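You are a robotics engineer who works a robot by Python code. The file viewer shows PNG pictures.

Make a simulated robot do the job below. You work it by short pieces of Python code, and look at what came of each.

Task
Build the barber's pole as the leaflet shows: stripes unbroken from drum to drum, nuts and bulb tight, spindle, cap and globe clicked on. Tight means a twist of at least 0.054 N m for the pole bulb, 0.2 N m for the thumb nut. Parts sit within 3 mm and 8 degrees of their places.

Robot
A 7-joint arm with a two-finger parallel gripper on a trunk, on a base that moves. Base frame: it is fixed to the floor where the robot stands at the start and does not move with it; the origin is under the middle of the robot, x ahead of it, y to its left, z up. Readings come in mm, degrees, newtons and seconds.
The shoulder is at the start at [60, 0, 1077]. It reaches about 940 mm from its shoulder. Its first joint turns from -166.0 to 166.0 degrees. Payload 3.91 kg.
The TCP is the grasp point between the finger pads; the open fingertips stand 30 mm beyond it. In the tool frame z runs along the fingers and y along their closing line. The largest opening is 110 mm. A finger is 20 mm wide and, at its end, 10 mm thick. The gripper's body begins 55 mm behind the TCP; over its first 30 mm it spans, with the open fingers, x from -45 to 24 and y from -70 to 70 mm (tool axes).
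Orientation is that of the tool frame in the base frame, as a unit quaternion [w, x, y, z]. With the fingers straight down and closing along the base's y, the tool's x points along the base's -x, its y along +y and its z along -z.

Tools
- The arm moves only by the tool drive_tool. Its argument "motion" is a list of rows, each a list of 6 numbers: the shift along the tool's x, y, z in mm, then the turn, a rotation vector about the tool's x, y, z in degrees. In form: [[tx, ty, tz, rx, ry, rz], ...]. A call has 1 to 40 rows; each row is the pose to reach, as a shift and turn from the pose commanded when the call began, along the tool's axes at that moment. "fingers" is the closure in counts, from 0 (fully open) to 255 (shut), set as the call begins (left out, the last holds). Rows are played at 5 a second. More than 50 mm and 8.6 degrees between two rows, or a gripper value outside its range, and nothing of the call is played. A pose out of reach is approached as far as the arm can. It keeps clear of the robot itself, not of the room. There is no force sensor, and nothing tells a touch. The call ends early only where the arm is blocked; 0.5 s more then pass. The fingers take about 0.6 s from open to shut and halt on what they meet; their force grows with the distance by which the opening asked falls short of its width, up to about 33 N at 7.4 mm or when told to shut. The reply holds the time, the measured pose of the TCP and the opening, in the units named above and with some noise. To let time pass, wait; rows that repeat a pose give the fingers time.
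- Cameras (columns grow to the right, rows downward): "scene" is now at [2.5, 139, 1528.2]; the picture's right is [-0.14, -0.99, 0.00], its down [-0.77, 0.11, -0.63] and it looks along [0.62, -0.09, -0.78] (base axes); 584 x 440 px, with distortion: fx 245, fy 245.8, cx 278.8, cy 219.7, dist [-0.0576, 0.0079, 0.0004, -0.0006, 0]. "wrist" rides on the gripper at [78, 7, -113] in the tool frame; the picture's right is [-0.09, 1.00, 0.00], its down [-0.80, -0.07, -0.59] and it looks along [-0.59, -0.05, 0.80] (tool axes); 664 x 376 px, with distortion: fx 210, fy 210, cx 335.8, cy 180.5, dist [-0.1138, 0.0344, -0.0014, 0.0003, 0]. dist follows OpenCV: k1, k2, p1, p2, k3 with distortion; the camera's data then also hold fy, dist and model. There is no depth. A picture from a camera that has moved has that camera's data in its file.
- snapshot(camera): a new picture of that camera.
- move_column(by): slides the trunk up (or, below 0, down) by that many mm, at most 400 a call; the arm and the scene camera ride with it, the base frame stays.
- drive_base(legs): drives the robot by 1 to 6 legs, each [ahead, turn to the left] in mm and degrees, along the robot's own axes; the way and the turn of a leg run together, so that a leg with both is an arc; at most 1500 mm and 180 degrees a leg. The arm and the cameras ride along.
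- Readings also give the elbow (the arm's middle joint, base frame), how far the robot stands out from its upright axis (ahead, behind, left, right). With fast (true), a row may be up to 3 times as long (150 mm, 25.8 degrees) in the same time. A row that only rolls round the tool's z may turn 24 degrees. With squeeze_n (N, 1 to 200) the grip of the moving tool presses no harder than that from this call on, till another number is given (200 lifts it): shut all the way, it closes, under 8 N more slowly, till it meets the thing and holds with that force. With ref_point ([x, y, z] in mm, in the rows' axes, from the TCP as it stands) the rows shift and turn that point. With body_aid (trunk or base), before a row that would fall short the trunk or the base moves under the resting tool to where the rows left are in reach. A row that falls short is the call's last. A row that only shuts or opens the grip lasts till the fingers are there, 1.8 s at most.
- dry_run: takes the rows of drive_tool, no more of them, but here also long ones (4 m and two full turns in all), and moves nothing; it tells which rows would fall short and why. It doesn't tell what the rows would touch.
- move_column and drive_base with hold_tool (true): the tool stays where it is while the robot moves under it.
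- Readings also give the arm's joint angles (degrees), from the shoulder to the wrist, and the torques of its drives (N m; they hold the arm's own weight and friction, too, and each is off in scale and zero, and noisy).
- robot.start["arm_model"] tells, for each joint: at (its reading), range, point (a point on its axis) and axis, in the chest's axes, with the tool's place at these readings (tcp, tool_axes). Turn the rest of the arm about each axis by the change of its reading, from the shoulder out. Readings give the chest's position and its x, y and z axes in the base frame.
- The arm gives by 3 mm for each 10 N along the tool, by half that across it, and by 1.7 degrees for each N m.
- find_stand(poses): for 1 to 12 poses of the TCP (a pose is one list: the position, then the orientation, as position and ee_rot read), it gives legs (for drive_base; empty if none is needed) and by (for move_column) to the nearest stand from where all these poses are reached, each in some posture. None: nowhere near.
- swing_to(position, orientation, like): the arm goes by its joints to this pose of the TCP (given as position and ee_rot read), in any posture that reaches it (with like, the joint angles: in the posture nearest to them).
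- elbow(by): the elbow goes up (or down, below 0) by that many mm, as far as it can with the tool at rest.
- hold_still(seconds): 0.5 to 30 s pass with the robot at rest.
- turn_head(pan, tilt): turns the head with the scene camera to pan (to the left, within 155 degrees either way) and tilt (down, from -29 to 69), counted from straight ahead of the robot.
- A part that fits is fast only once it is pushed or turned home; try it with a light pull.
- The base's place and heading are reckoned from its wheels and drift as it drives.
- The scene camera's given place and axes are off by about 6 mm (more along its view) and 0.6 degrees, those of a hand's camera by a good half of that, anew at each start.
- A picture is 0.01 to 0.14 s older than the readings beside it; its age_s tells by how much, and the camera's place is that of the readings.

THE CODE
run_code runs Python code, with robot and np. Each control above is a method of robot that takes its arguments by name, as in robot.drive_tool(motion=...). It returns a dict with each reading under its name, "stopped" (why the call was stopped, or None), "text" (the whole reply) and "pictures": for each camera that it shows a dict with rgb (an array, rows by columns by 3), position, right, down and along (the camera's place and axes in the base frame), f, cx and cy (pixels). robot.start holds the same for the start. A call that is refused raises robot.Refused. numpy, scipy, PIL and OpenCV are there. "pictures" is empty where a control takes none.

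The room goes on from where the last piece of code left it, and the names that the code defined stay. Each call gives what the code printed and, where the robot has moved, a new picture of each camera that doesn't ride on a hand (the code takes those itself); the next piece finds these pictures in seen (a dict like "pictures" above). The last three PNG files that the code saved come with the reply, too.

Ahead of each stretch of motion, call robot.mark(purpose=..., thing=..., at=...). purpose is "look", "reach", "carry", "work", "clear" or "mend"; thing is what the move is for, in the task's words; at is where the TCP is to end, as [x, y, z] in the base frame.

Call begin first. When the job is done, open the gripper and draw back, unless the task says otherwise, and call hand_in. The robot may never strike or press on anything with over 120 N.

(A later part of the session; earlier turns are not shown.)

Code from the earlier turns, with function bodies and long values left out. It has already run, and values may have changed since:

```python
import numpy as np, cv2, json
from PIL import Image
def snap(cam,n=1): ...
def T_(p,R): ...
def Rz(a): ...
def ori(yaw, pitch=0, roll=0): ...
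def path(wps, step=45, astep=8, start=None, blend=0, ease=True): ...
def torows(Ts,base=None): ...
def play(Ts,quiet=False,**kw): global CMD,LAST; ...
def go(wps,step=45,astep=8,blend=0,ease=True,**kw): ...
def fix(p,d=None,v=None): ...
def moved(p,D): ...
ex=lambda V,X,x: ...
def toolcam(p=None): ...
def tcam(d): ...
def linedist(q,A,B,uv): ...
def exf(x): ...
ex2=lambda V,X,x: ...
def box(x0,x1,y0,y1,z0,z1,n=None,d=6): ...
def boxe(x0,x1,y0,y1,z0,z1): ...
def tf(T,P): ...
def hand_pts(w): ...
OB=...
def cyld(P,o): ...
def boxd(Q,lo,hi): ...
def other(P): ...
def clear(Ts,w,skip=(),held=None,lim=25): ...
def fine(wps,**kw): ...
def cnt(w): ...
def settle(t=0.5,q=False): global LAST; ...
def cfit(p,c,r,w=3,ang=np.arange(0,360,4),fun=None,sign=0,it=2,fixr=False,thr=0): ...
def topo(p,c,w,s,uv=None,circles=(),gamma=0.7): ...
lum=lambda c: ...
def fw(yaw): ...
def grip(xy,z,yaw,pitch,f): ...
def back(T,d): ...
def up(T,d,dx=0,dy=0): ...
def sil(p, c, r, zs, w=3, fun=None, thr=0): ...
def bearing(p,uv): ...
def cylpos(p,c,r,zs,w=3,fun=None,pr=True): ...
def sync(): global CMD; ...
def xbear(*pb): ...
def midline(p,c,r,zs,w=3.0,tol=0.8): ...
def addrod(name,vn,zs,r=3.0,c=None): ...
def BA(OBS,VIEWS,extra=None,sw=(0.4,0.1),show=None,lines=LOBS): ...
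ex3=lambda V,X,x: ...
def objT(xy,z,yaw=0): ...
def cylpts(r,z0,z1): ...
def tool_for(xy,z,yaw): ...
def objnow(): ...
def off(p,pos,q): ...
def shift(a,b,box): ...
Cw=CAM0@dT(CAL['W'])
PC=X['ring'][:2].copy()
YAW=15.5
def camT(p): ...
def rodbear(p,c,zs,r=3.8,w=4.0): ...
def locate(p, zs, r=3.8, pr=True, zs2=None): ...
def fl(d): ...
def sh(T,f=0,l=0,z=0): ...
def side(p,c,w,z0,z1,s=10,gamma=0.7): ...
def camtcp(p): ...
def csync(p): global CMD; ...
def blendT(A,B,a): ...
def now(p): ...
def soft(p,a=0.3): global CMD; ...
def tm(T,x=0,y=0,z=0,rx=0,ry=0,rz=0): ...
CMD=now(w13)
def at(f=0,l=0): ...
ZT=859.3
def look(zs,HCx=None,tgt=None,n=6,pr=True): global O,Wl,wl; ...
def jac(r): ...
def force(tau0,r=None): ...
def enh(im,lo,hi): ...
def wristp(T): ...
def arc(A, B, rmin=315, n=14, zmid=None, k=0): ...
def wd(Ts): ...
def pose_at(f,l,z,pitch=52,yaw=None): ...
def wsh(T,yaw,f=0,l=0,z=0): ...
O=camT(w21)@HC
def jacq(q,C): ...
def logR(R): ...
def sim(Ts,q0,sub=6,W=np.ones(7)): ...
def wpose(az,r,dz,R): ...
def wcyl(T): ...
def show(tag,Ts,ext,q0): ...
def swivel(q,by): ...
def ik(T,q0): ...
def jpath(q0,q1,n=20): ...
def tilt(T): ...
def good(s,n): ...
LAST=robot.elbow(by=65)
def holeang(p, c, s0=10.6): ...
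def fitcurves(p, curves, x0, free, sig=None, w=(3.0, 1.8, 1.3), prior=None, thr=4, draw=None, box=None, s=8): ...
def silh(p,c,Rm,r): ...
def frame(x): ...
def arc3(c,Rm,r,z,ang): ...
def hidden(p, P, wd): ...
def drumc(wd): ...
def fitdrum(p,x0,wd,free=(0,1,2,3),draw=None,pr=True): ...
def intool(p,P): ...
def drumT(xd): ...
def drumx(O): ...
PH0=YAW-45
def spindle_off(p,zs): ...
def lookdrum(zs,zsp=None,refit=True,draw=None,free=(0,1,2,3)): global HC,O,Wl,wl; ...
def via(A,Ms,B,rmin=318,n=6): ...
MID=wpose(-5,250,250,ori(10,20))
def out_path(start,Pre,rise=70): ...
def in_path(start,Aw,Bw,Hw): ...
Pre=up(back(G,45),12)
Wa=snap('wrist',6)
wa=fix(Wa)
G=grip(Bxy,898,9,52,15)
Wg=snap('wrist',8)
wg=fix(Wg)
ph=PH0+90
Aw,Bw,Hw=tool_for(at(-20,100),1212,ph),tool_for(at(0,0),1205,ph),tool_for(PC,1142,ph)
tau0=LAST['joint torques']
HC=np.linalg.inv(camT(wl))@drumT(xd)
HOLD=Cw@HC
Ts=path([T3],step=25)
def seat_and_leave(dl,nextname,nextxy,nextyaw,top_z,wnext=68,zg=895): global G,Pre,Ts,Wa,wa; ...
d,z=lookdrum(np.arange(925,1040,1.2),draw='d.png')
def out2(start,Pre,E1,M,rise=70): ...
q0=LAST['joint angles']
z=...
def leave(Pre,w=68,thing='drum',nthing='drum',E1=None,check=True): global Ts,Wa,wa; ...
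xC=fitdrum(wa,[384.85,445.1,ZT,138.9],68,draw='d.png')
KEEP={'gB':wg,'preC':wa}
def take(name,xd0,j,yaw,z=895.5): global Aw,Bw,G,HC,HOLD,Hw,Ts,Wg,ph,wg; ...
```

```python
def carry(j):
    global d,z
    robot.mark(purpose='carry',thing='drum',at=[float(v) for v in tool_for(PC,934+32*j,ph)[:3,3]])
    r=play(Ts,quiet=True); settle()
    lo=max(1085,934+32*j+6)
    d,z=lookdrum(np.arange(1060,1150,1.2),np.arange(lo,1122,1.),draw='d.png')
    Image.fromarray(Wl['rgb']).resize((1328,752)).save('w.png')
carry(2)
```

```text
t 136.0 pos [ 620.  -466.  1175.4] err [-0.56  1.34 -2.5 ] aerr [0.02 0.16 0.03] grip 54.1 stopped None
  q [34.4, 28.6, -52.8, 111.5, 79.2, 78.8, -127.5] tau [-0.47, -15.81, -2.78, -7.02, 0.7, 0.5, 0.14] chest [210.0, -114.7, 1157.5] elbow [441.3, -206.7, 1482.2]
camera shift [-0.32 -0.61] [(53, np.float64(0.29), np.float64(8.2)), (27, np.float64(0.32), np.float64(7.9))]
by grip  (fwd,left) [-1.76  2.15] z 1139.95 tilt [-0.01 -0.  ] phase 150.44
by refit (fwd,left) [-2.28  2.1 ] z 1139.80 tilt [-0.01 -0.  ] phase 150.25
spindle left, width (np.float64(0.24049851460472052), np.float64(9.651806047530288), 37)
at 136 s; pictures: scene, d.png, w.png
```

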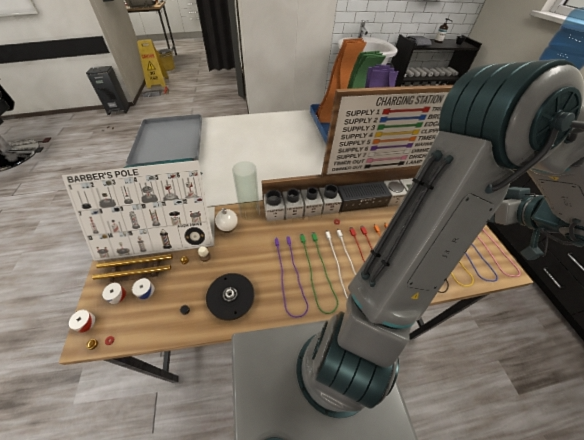

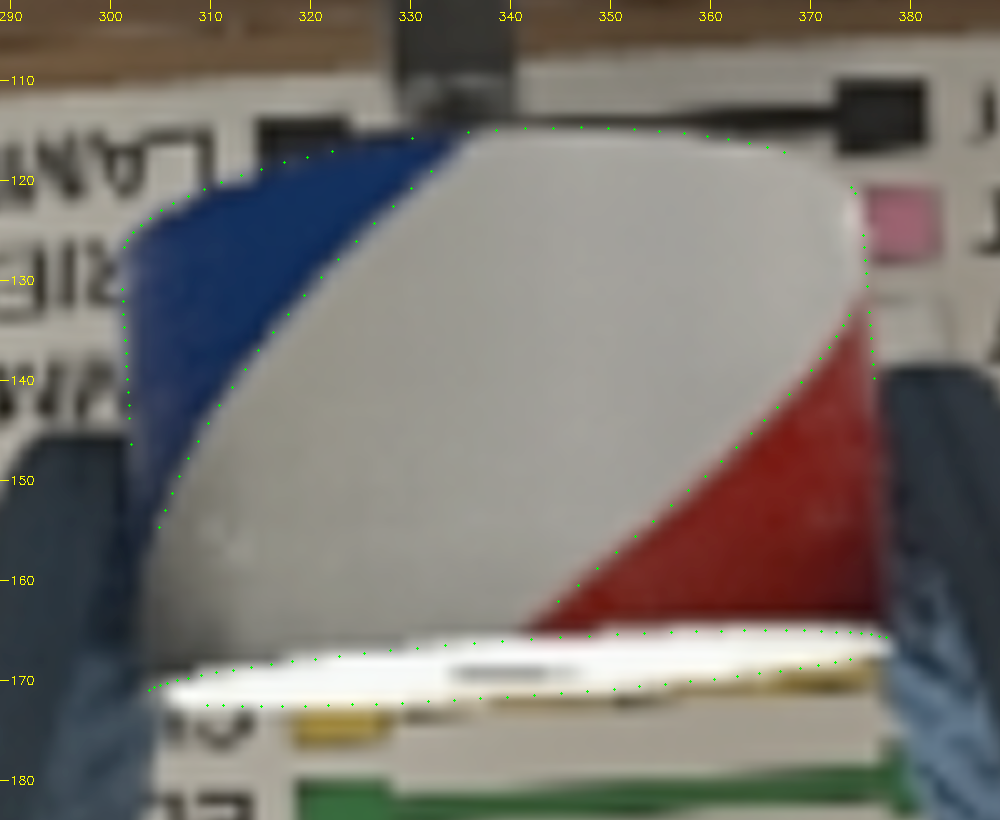

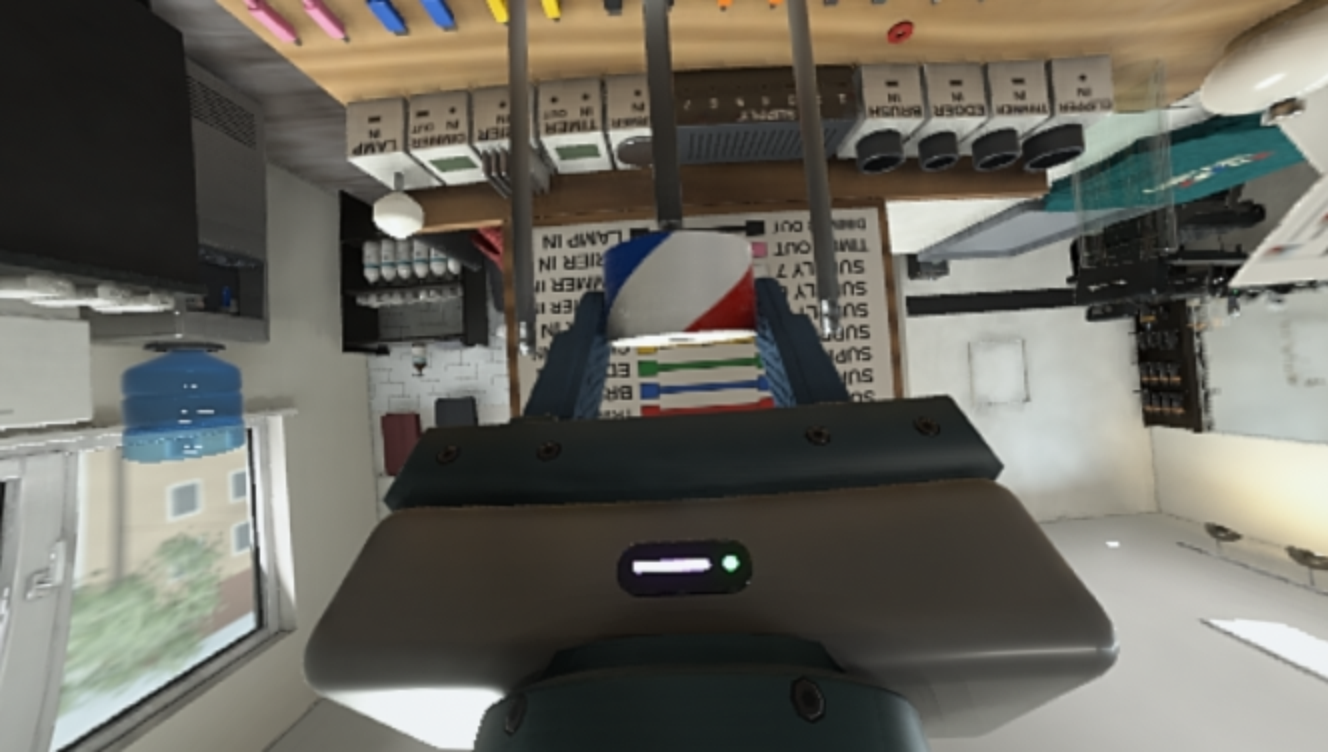

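```python
def engage(j,tf_,tl,k=0.8,dph=0.8):
    global tau0,HC,HOLD,d,z
    tau0=LAST['joint torques']
    xd=fitdrum(wl,drumx(O),55,pr=False); xg=drumx(O); xd=(xd+xg)/2; HC=np.linalg.inv(camT(wl))@drumT(xd); HOLD=Cw@HC
    d=fl(xd[:2]-PC); z=xd[2]
    a=(ph+dph-xd[3]+180)%360-180
    Rr=T_(np.r_[xd[:2],0],Rz(a))@T_(-np.r_[xd[:2],0],np.eye(3))
    T1=sh(Rr@CMD,k*(tf_-d[0]),k*(tl-d[1]),1137-z); T2=sh(T1,0,0,-17)
    r=play([blendT(CMD,T1,0.6),T1]+[blendT(T1,T2,a) for a in (0.2,0.45,0.7,0.9,1)],quiet=True); settle()
    print('force',force(tau0))
    lo=max(1065,934+32*j+6)
    d,z=lookdrum(np.arange(1050,1150,1.2),np.arange(lo,1105,1.) if lo<1098 else None)
engage(2,-1.0,0.3)
```

```text
t 138.1 pos [ 621.9 -468.7 1157.1] err [ 0.07  0.06 -0.93] aerr [0.04 0.07 0.12] grip 54.1 stopped None
  q [36.2, 31.1, -51.2, 111.2, 80.4, 79.6, -130.1] tau [-0.25, -16.3, -2.93, -6.98, 0.78, 0.52, 0.13] chest [210.0, -114.7, 1157.5] elbow [452.3, -218.0, 1469.6]
force [-0.48  0.12  0.81]
camera shift [-1.11 -0.4 ] [(60, np.float64(0.2), np.float64(8.3)), (37, np.float64(0.26), np.float64(7.9))]
by grip  (fwd,left) [-0.81 -1.04] z 1119.67 tilt [ 0.07 -0.11] phase 151.34
by refit (fwd,left) [-1.24 -1.13] z 1119.58 tilt [ 0.07 -0.11] phase 150.94
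spindle left, width (np.float64(-0.5314368497194426), np.float64(9.476889915520422), 35)
at 138 s; pictures: scene
```

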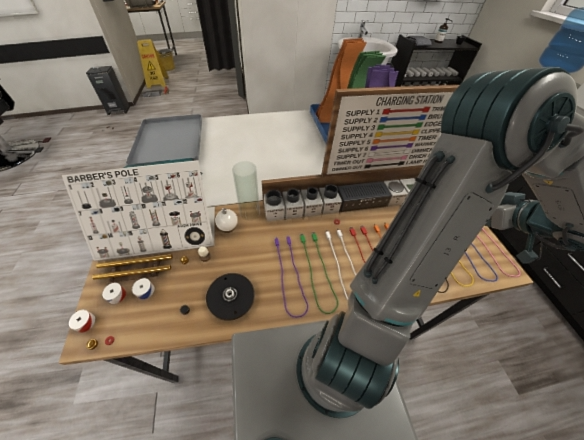

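```python
def lower(j,zs):
    global d,z
    T3=sh(CMD,-0.4-d[0],0.0-d[1],zs-z)
    r=play(path([T3],step=25),quiet=True); settle()
    print('force',force(tau0))
    d,z=lookdrum(np.arange(zs-40,zs+70,1.2),draw='d.png')
    Image.fromarray(Wl['rgb']).resize((1328,752)).save('w.png')
lower(2,999.6)
```

```text
t 140.5 pos [ 622.9 -467.9 1036. ] err [ 0.95 -0.25 -1.96] aerr [0.04 0.07 0.12] grip 54.1 stopped None
  q [41.1, 44.7, -44.8, 114.6, 91.6, 79.4, -145.0] tau [-0.49, -19.64, -3.65, -5.43, 0.66, 0.77, 0.14] chest [211.1, -114.1, 1155.4] elbow [503.1, -265.6, 1409.5]
force [-3.28  3.64  6.57]
camera shift [ 0.17 -1.02] [(59, np.float64(0.19), np.float64(7.9)), (35, np.float64(0.28), np.float64(7.9))]
by grip  (fwd,left) [ 0.35 -0.86] z 999.85 tilt [ 0.11 -0.03] phase 151.48
by refit (fwd,left) [-0.15 -0.98] z 999.82 tilt [ 0.11 -0.03] phase 151.10
at 140 s; pictures: scene, d.png, w.png
```

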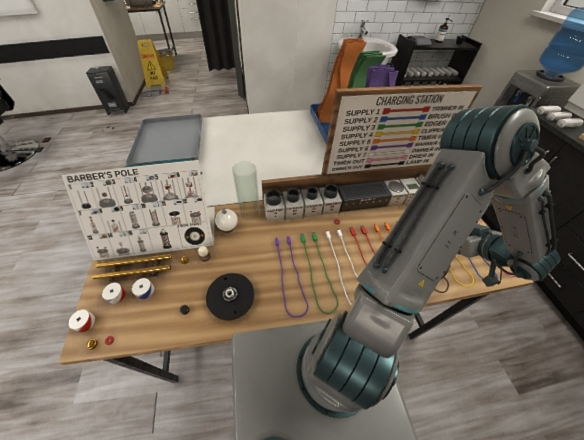

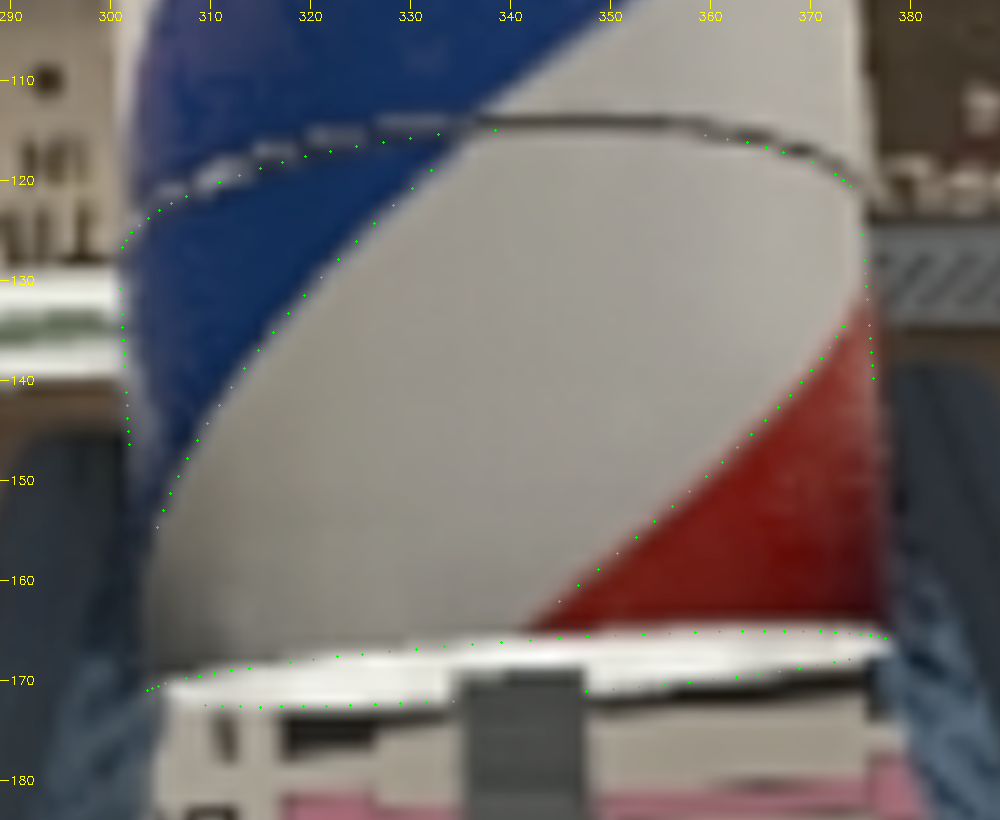

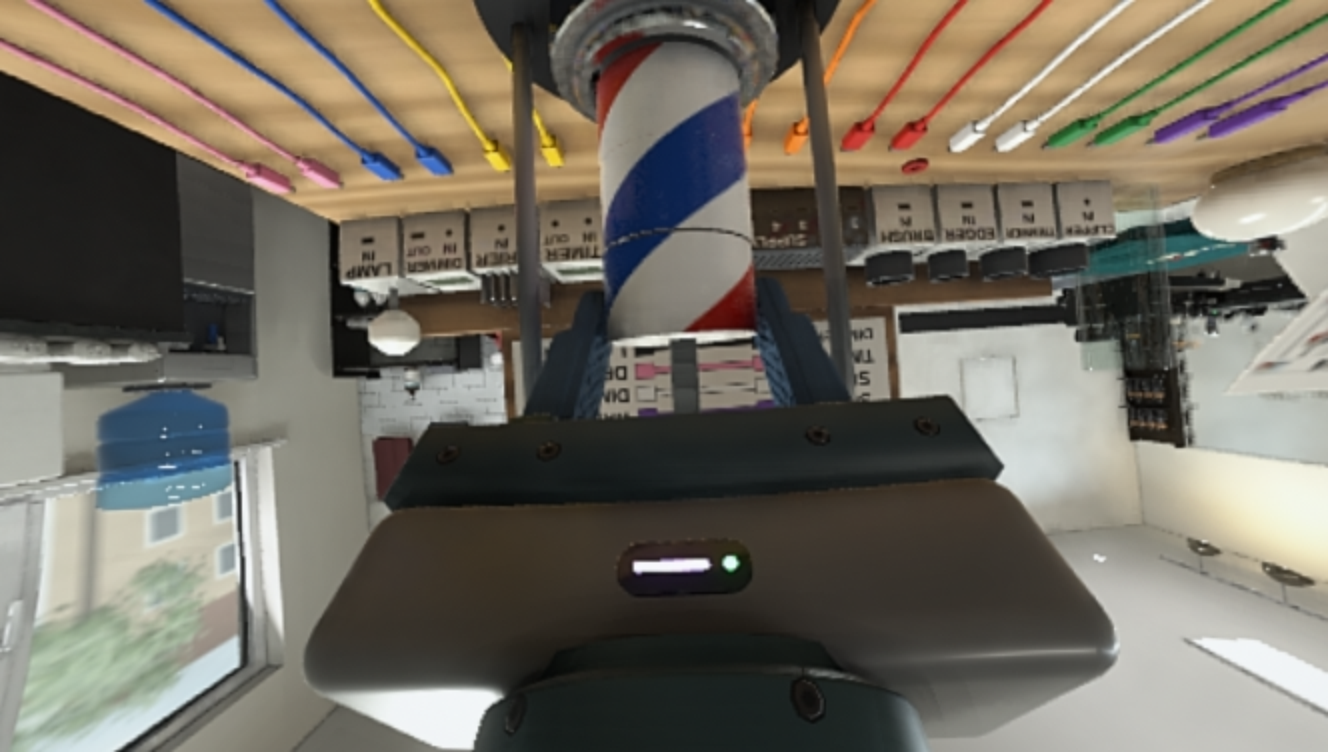

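```python
OB['drums']=(PC[0],PC[1],27.5,934,1031)
OB['nut1']=(303,548,16,ZT,ZT+22)
for yaw in (53,47):
    G=grip((358.2,602.1),895.5,yaw,52,15); Pre=up(back(G,45),12)
    T_s=out2(CMD,Pre,pose_at(-70,110,1225,66,20),MID)
    clear(T_s+path([G],start=Pre,step=8),68,skip=('drums','dA'),lim=20); s=show('out',T_s,path([G],start=Pre),LAST['joint angles']); wd(T_s)
    HOLD_=HOLD
    T_i=in_path(G,*[T_(np.r_[at(f,l),z+36]-15*fw(YAW),ori(YAW+yaw-53,52)) for f,l,z in[(-20,100,1212),(0,0,1205),(0,0,1142)]])
    show('in',T_i,[T_i[-1]],s[-1,:7])
```

```text
clear 42 {('finger', 'rod1'): (10.1, 0), ('finger', 'rod2'): (10.7, 0), ('finger', 'table'): (9.9, 41)}
out L 1432 end [ -71.   56.   16.   96. -116.   44.  138.] ext [ -70.   63.   15.   88. -118.   41.  137.  311.  252. 1299.] j2 -17..63 j4max 135 err 0.2
wrist distance 353..543
in L 1361 end [  45.   24.  -38.  111.   74.   72. -125.] ext [  45.   24.  -38.  111.   74.   72. -125.  408. -219. 1492.] j2 -18..60 j4max 135 err 0.2
clear 42 {('finger', 'rod1'): (10.1, 0), ('finger', 'rod2'): (10.7, 0), ('finger', 'table'): (9.9, 41)}
out L 1443 end [ -71.   58.   19.   93. -109.   49.  135.] ext [ -70.   64.   18.   85. -111.   47.  134.  311.  256. 1289.] j2 -17..64 j4max 134 err 0.2
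wrist distance 353..558
in L 1363 end [  41.   22.  -42.  114.   78.   68. -123.] ext [  41.   22.  -42.  114.   78.   68. -123.  406. -206. 1498.] j2 -18..62 j4max 134 err 0.2
at 140 s; pictures: none, as the robot has not moved
```

```python
def leave(Pre,w=68,thing='drum',nthing='drum',E1=None,dl=(0,0,0)):
    global Ts,Wa,wa
    E1=pose_at(-70,110,1225,66,20) if E1 is None else E1
    S0=sh(CMD,*dl); Ts=out2(S0,Pre,E1,MID)
    c=clear(Ts,w,skip=('drums',),lim=12); s=show('out',Ts,[Pre],LAST['joint angles'])
    assert all(v[0]>3 for v in c.values()) and s[-1,9]>1200
    robot.mark(purpose='clear',thing=thing,at=[float(v) for v in Ts[1][:3,3]])
    play([S0]*2,quiet=True,fingers=cnt(w))
    robot.mark(purpose='reach',thing=nthing,at=[float(v) for v in G[:3,3]])
    r=play(Ts); Wa=snap('wrist',6); wa=fix(Wa)
    Image.fromarray(Wa['rgb']).resize((1328,752)).save('w.png')
G=grip((358.2,602.1),895.5,52,52,15); Pre=up(back(G,45),12)
leave(Pre,dl=(0,0.5,-0.5)); KEEP['preA']=wa
xA=fitdrum(wa,[358.2,602.1,ZT,278.1],68,draw='d.png'); print(camtcp(wa)[:3,3]-CMD[:3,3])
```

```text
clear 34 {('finger', 'rod1'): (9.6, 0), ('finger', 'rod2'): (11.2, 0)}
out L 1434 end [ -71.   56.   17.   96. -115.   45.  138.] ext [ -71.   56.   17.   96. -115.   45.  138.  303.  233. 1340.] j2 -17..56 j4max 135 err 0.2
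t 148.8 pos [328.9 565.2 936.8] err [1.77 2.86 1.6 ] aerr [ 0.12 -0.05 -0.22] grip 68.4 stopped None
  q [-72.5, 55.6, 14.0, 95.3, -113.7, 42.8, 138.2] tau [0.15, -24.51, 2.65, -5.75, -0.43, 0.5, 0.07] chest [210.9, -113.8, 1156.0] elbow [292.3, 231.8, 1342.4]
drum [358.19 604.26 860.52 277.67   0.     0.    27.5   31.8 ] 211 0.19
[3.26 3.28 1.73]
at 149 s; pictures: scene, w.png, d.png
```

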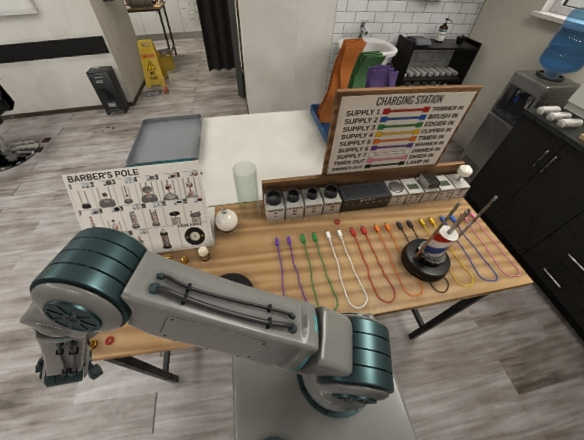

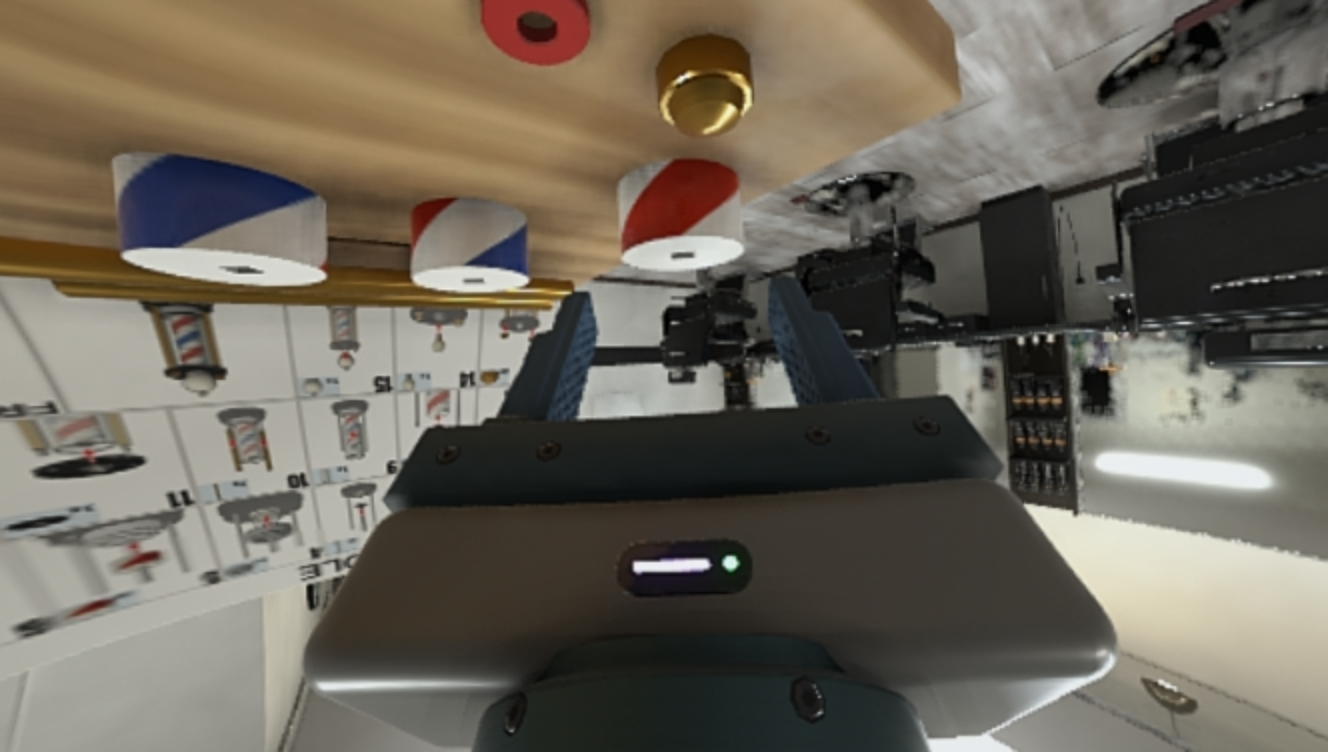

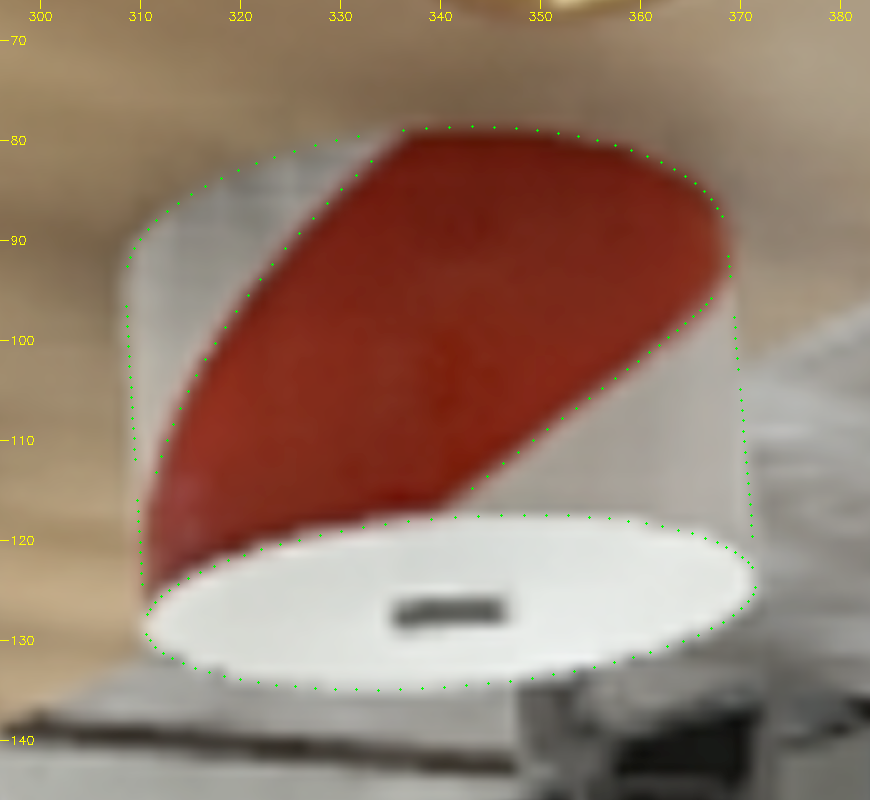

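```python
soft(wa,0.35)
take('dA',xA,3,52)
```

```text
clear 8 {('finger', 'table'): (9.9, 7)}
drum [358.47 603.08 859.88 277.71   0.     0.    27.5   31.8 ] 196 0.21
drum centre in tool [ 5.66  0.19 24.4 ]
t 151.4 pos [348.  591.3 895.2] err [-0.69 -0.74 -0.29] aerr [ 0.11 -0.    0.27] grip 54.4 stopped None
  q [-71.6, 62.8, 13.1, 87.2, -115.7, 40.9, 137.2] tau [-0.38, -24.4, 2.43, -5.65, -0.3, 0.48, 0.09] chest [211.0, -113.7, 1156.0] elbow [300.9, 251.6, 1300.6]
drum [358.45 602.68 858.97 277.3    0.     0.    27.5   31.8 ] 160 0.2
[17.81 -0.22 34.26]
yaw at pole 15.33856278260701
clear 33 {('finger', 'rod1'): (15.3, 32), ('finger', 'rod2'): (17.5, 31)}
in L 1363 end [  43.   24.  -40.  111.   75.   72. -125.] ext [  48.   36.  -36.  115.   86.   71. -141.  459. -266. 1444.] j2 -18..60 j4max 134 err 0.2
wrist distance 353..576
every row is in reach
at 151 s; pictures: scene, d.png
```

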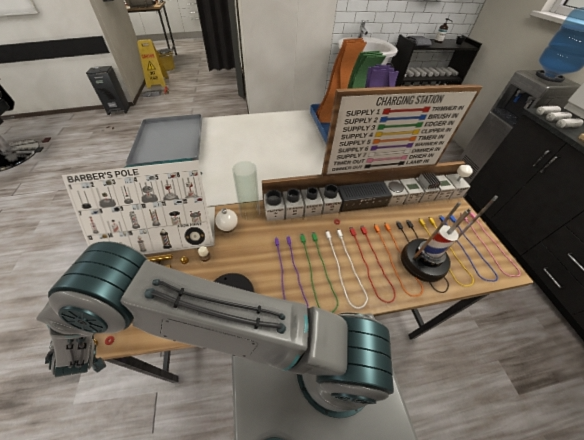

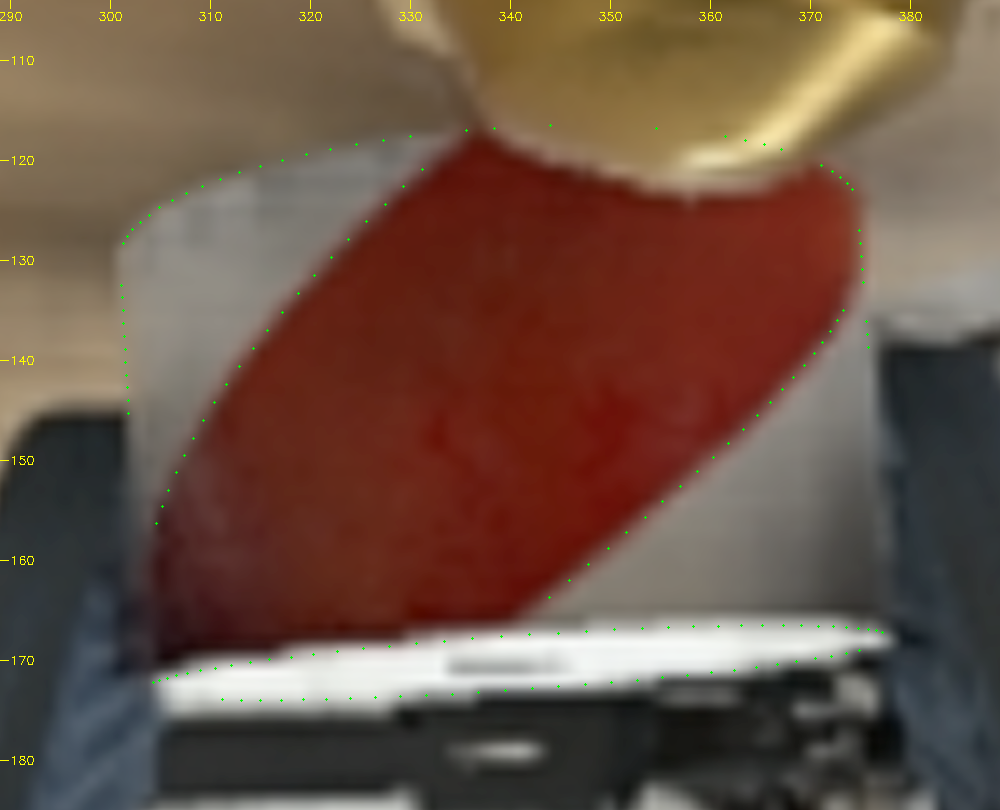

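```python
carry(3)
```

```text
t 158.9 pos [ 622.8 -467.7 1176.6] err [ 2.37 -0.78 -0.53] aerr [-0.09  0.29  0.17] grip 54.4 stopped None
  q [46.0, 23.5, -36.6, 110.8, 73.5, 70.8, -124.6] tau [-0.34, -16.19, -1.35, -7.43, 0.71, 0.46, 0.13] chest [210.8, -112.8, 1156.6] elbow [404.4, -220.6, 1490.4]
camera shift [ 0.26 -0.39] [(55, np.float64(0.12), np.float64(8.2)), (31, np.float64(0.25), np.float64(8.0))]
by grip  (fwd,left) [-0.27 -0.56] z 1140.72 tilt [ 0.35 -0.07] phase -119.33
by refit (fwd,left) [-0.14 -0.84] z 1140.49 tilt [ 0.35 -0.07] phase -120.45
spindle left, width (np.float64(0.1096979264009275), np.float64(9.65186386125997), 37)
at 159 s; pictures: scene, d.png, w.png
```

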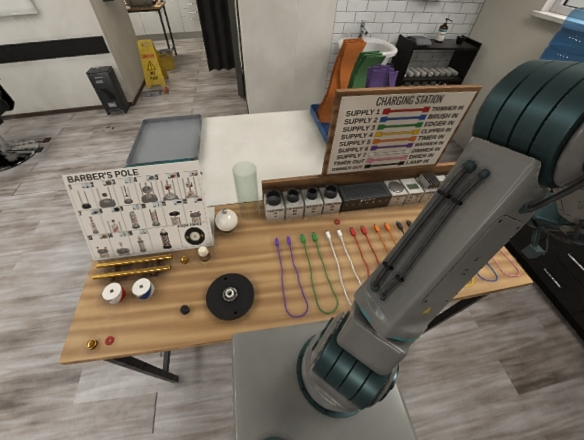

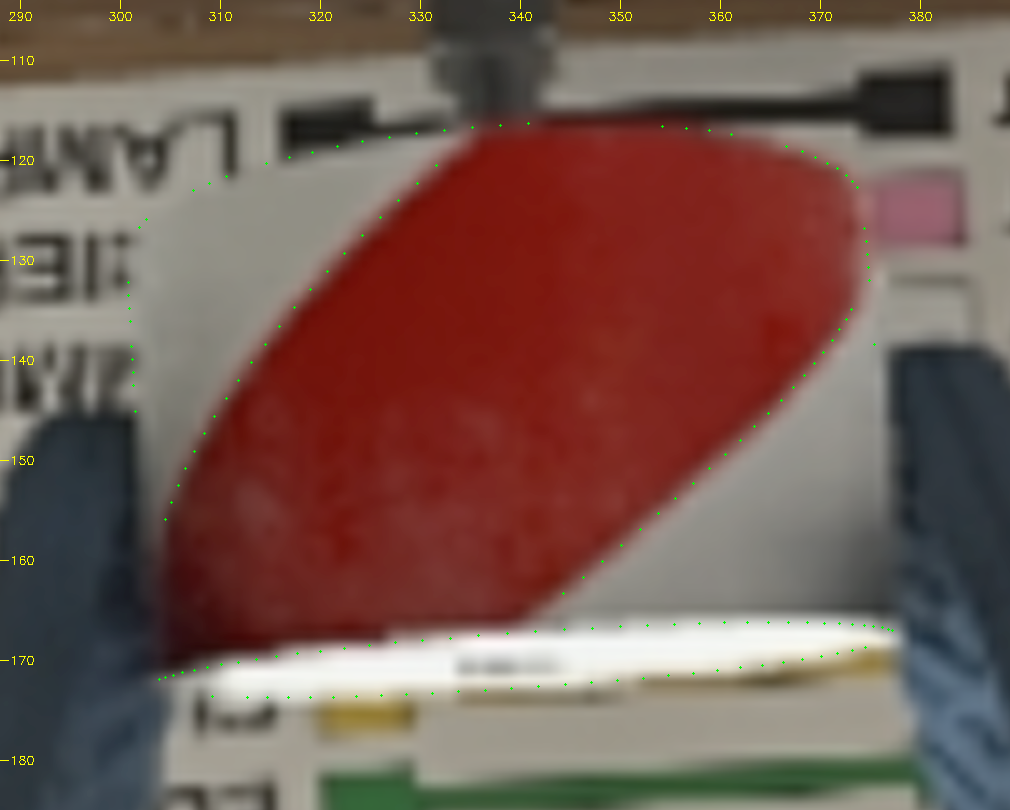

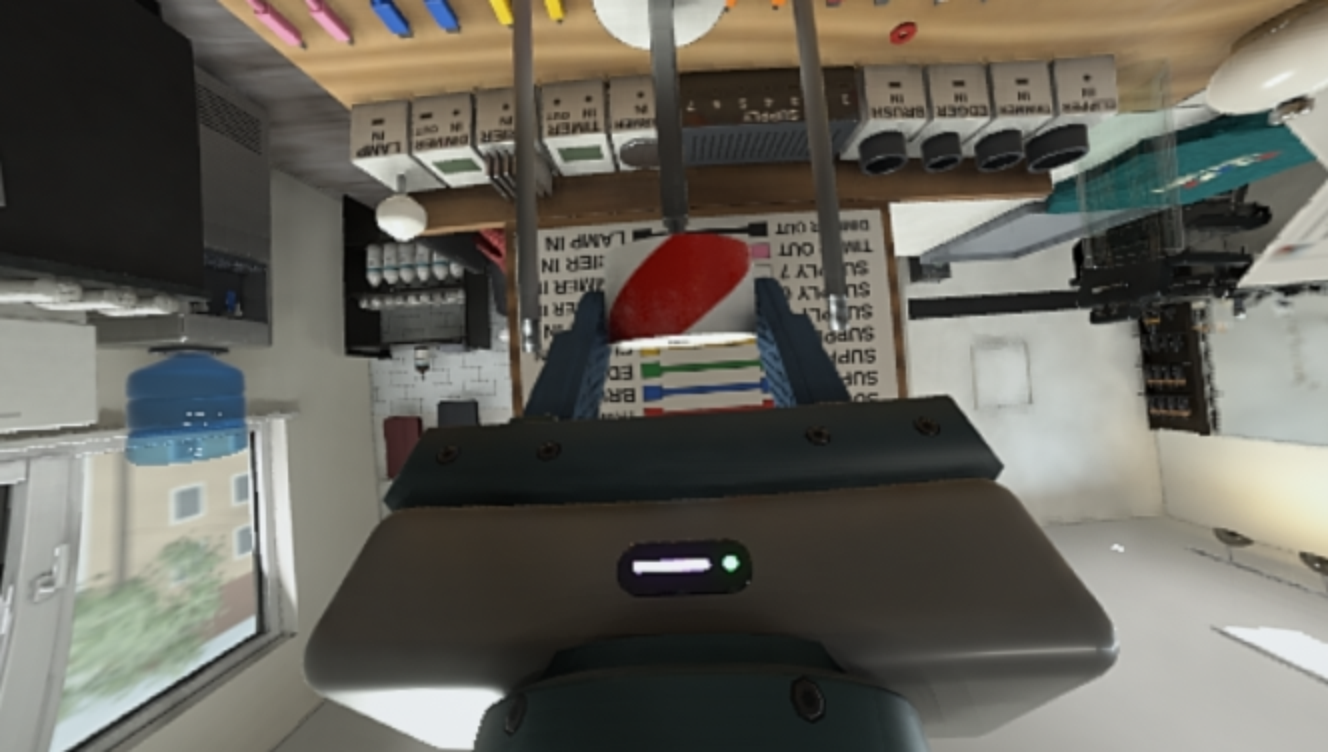

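```python
engage(3,-0.4,0.1)
F=force(tau0)
if abs(F[2])<5 and z<1122.5: lower(3,1031.2)
```

```text
t 161.2 pos [ 620.9 -466.5 1156.4] err [ 0.74  0.19 -0.13] aerr [-0.08  0.24 -0.25] grip 54.4 stopped None
  q [47.0, 25.5, -35.8, 111.7, 74.8, 70.9, -127.9] tau [-0.36, -16.59, -1.35, -7.12, 0.69, 0.49, 0.12] chest [210.8, -112.8, 1156.6] elbow [412.4, -229.9, 1485.0]
force [-0.41  0.66  0.48]
camera shift [ 0.5  -0.75] [(63, np.float64(0.2), np.float64(8.3)), (17, np.float64(0.27), np.float64(7.8))]
by grip  (fwd,left) [-0.87  0.28] z 1120.45 tilt [ 0.37 -0.01] phase -119.02
by refit (fwd,left) [-0.64 -0.07] z 1120.25 tilt [ 0.37 -0.01] phase -120.22
spindle left, width (np.float64(0.3353754872174387), np.float64(9.56434936598416), 28)
t 162.9 pos [ 623.8 -466.3 1065.4] err [ 3.12  0.53 -1.88] aerr [-0.08  0.24 -0.25] grip 54.4 stopped None
  q [49.4, 35.6, -32.9, 114.6, 83.7, 69.8, -140.5] tau [-0.27, -18.28, -1.73, -6.04, 0.53, 0.69, 0.15] chest [210.7, -112.8, 1156.4] elbow [453.1, -267.1, 1449.0]
force [-2.66  3.33  3.6 ]
camera shift [-0.7  -0.35] [(62, np.float64(0.23), np.float64(8.2)), (15, np.float64(0.28), np.float64(7.9))]
by grip  (fwd,left) [ 1.58 -0.92] z 1030.28 tilt [ 0.28 -0.14] phase -119.07
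by refit (fwd,left) [ 0.37 -0.6 ] z 1030.26 tilt [ 0.28 -0.14] phase -118.90
at 163 s; pictures: scene, d.png, w.png
```

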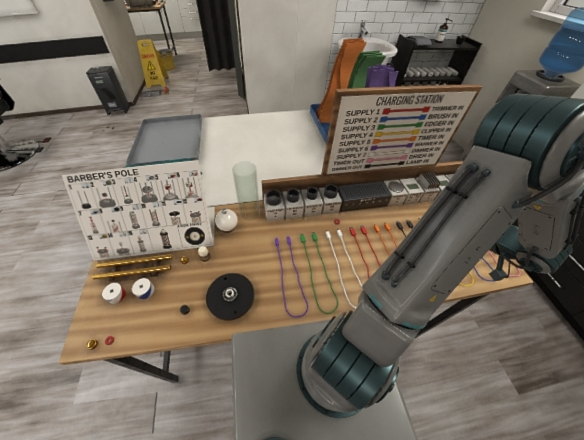

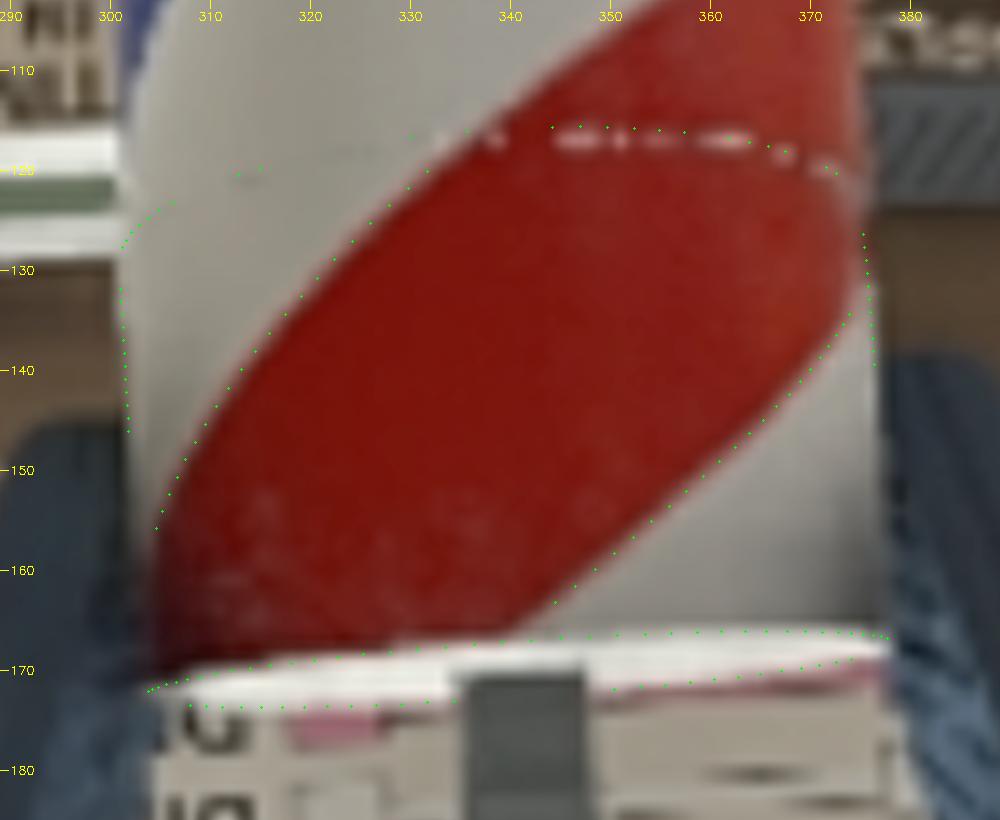

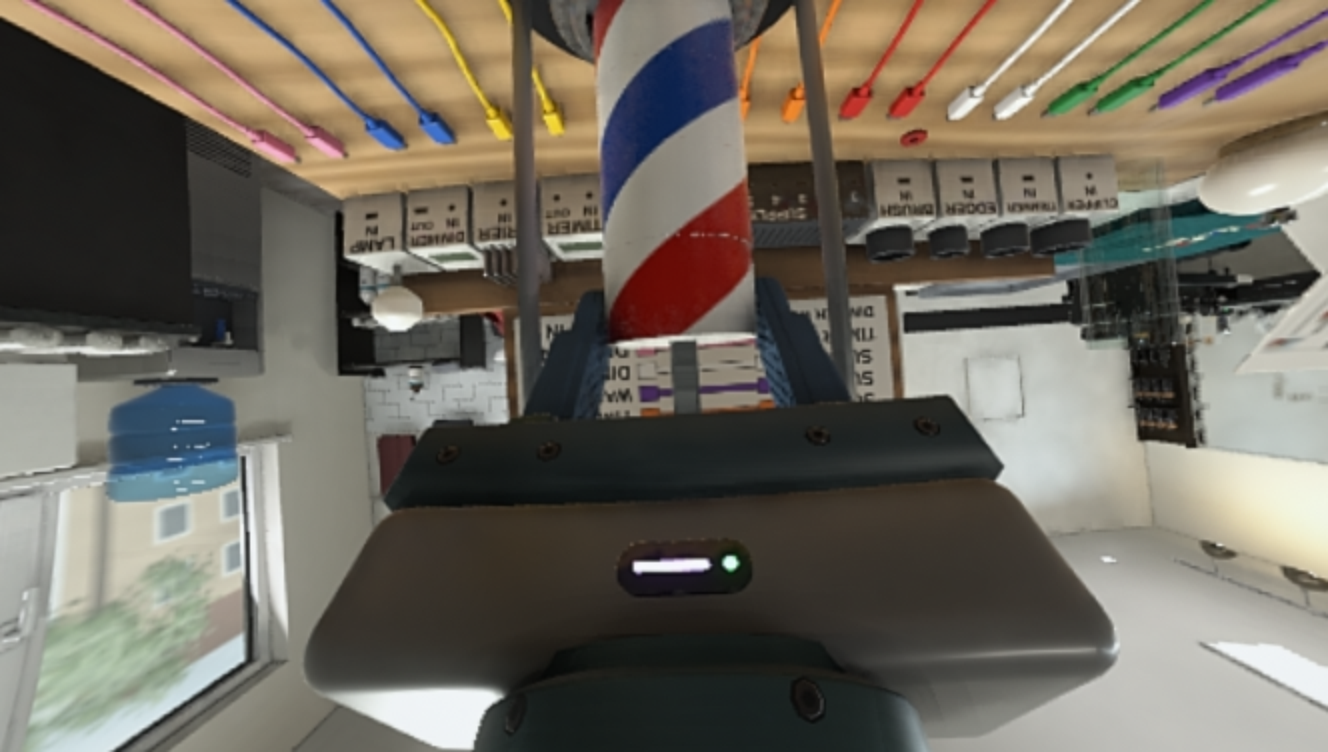

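```python
OB['drums']=(PC[0],PC[1],27.5,934,1062.3)
G=grip((448.8,544.7),895.5,32,52,15); Pre=up(back(G,45),12)
clear(path([G],start=Pre,step=8),68,skip=('dD',),lim=20)
leave(Pre,dl=(-0.7,0.4,0)); KEEP['preD']=wa
xD=fitdrum(wa,[448.8,544.7,ZT,348],68,draw='d.png'); print(camtcp(wa)[:3,3]-CMD[:3,3])
```

```text
clear 8 {('finger', 'dE'): (9.1, 7), ('finger', 'table'): (9.9, 7)}
clear 32 {('finger', 'rod1'): (9.1, 0)}
out L 1323 end [ -54.   61.   35.   97. -111.   65.  136.] ext [ -54.   61.   35.   97. -111.   65.  136.  393.  224. 1316.] j2 -17..61 j4max 135 err 0.3
t 170.6 pos [406.1 516.4 932.6] err [ 0.09 -1.56 -2.6 ] aerr [0.09 0.07 0.09] grip 68.1 stopped None
  q [-54.8, 60.2, 33.2, 97.1, -110.7, 63.9, 136.4] tau [0.1, -24.19, 5.65, -4.8, -0.64, 0.48, 0.09] chest [210.9, -112.9, 1156.8] elbow [388.2, 223.8, 1314.5]
drum [449.88 547.25 859.89 348.12   0.     0.    27.5   31.8 ] 214 0.19
[ 0.55 -0.32 -2.63]
at 171 s; pictures: scene, w.png, d.png
```

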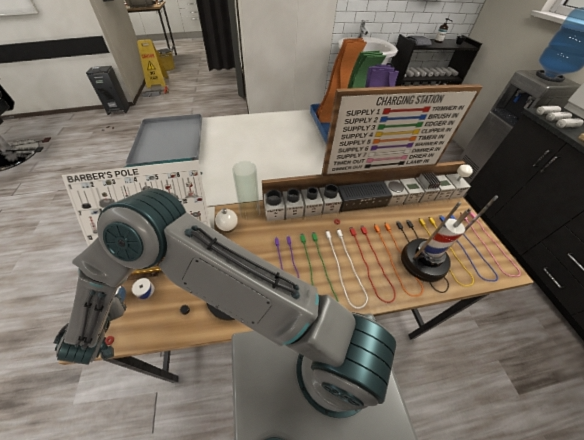

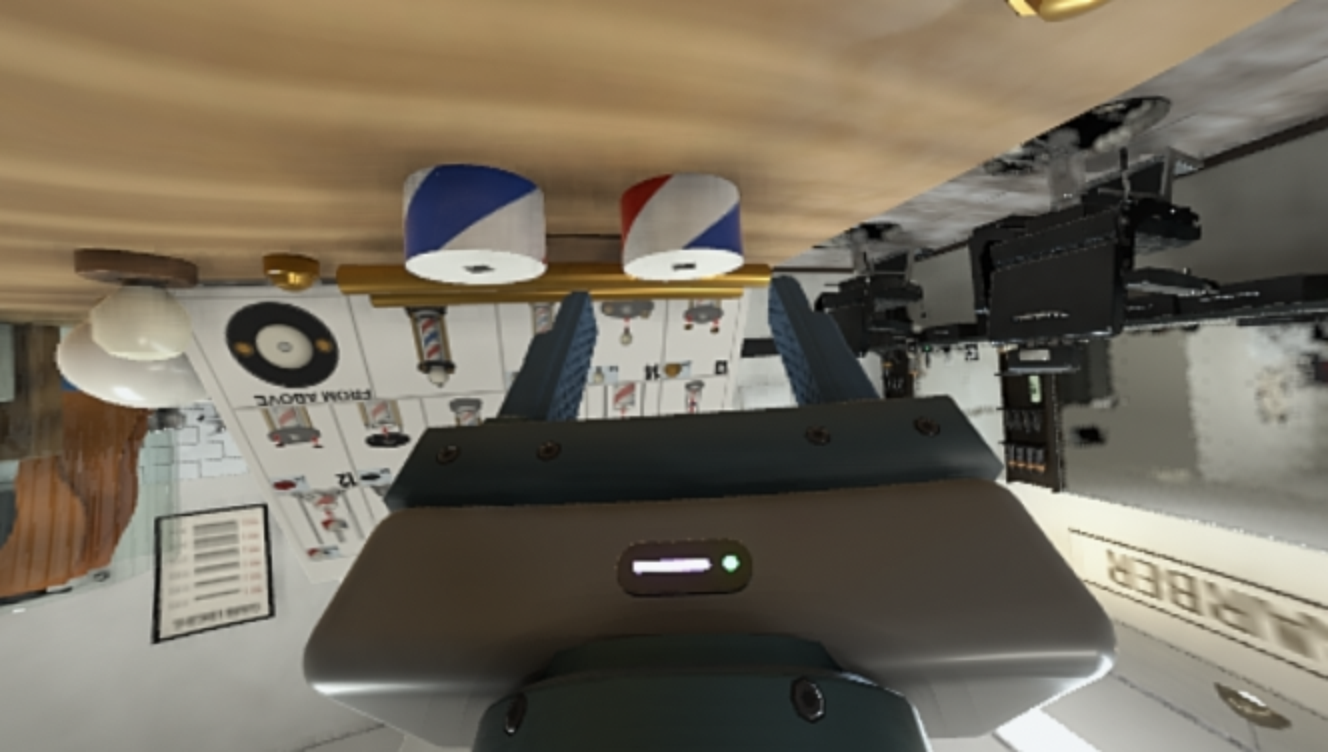

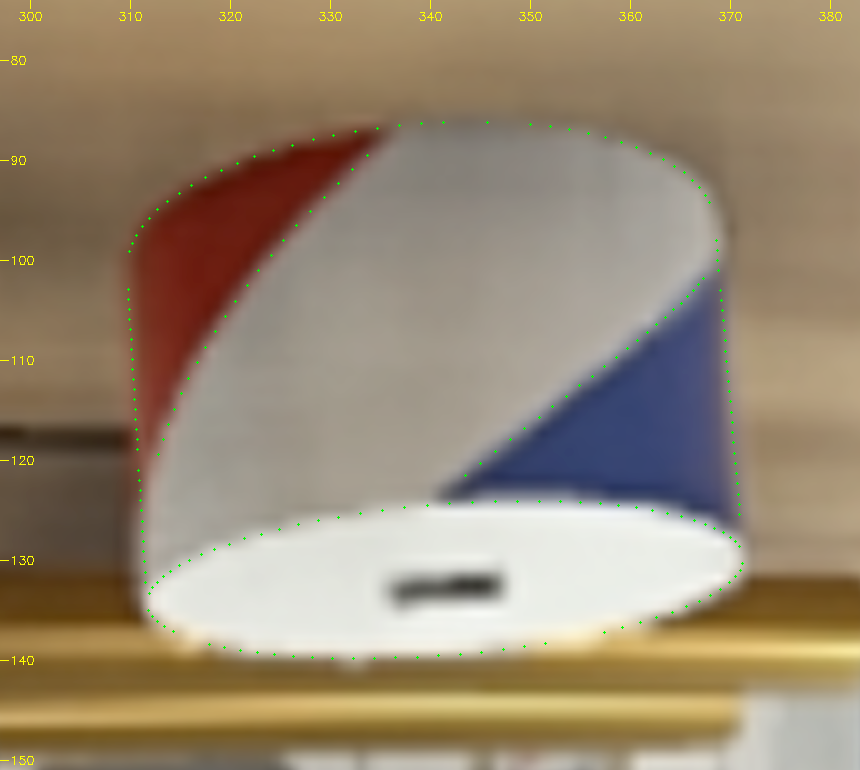

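```python
take('dD',xD,4,32)
```

```text
clear 8 {('finger', 'dE'): (10.8, 7), ('finger', 'table'): (9.9, 7)}
drum [449.31 545.67 860.23 348.02   0.     0.    27.5   31.8 ] 212 0.17
drum centre in tool [ 7.08  0.33 22.73]
t 173.2 pos [437.8 540.5 896.5] err [0.51 1.15 0.96] aerr [0.08 0.   0.3 ] grip 54.2 stopped None
  q [-54.3, 66.1, 30.7, 89.5, -113.4, 60.5, 134.5] tau [-0.3, -24.29, 5.02, -4.98, -0.53, 0.44, 0.1] chest [210.8, -113.1, 1156.8] elbow [395.5, 235.9, 1281.9]
drum [448.88 547.25 859.59 348.17   0.     0.    27.5   31.8 ] 175 0.18
[20.01  0.09 32.93]
yaw at pole 14.579893320703578
clear 31 {('finger', 'rod1'): (15.6, 30), ('finger', 'rod2'): (17.2, 29)}
in L 1276 end [  53.   21.  -27.  111.   71.   67. -123.] ext [  56.   29.  -25.  115.   79.   65. -135.  414. -262. 1471.] j2 -19..64 j4max 134 err 0.3
wrist distance 353..566
every row is in reach
at 173 s; pictures: scene, d.png
```

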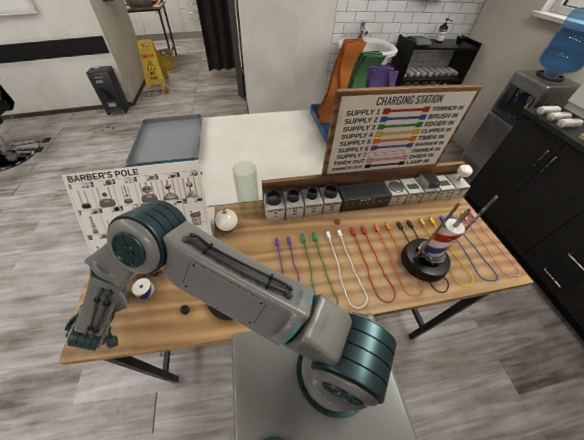

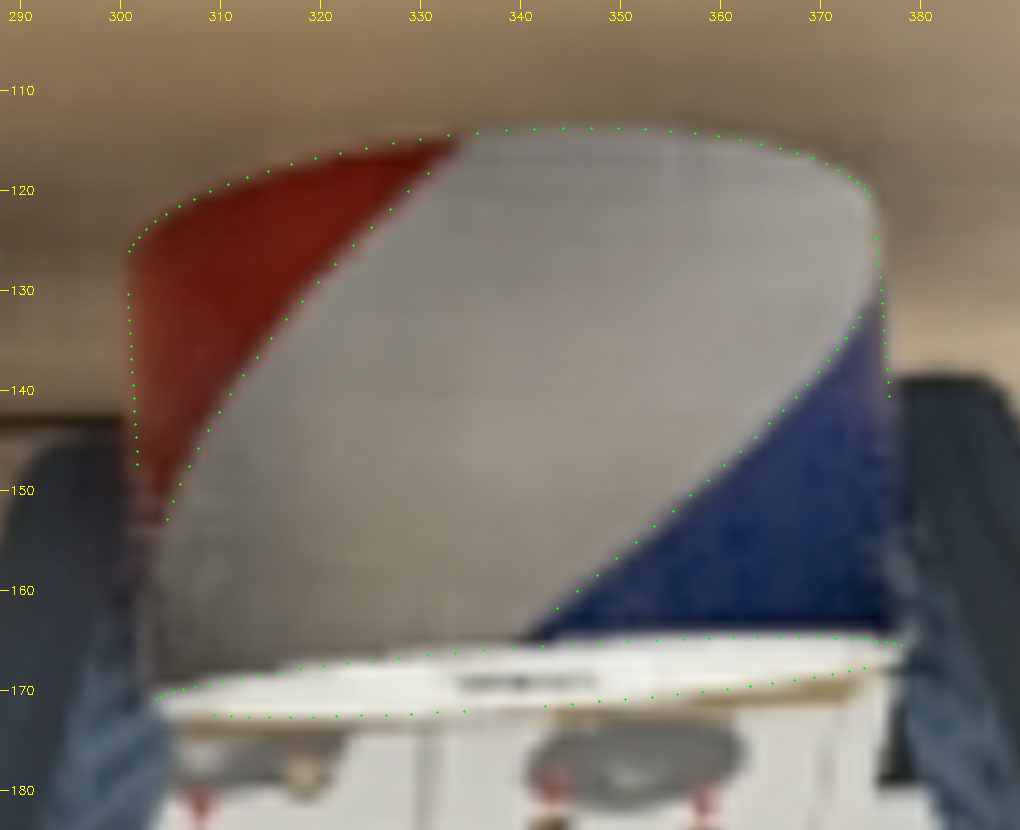

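```python
carry(4)
```

```text
t 180.4 pos [ 621.  -467.6 1178.9] err [-1.74 -1.16  0.87] aerr [-0.05  0.03  0.07] grip 54.2 stopped None
  q [54.3, 20.9, -26.2, 111.2, 71.0, 66.6, -122.9] tau [-0.23, -16.31, -0.44, -7.65, 0.7, 0.45, 0.16] chest [210.6, -114.1, 1157.3] elbow [380.2, -223.8, 1500.5]
camera shift [1.35 0.22] [(57, np.float64(0.2), np.float64(8.2)), (14, np.float64(0.25), np.float64(8.1))]
by grip  (fwd,left) [-3.25 -0.67] z 1143.01 tilt [-0.04  0.11] phase -29.42
by refit (fwd,left) [-3.92 -0.9 ] z 1142.94 tilt [-0.04  0.11] phase -30.22
spindle left, width (np.float64(-0.777684521869472), np.float64(8.470796827680413), 24)
at 180 s; pictures: scene, d.png, w.png
```

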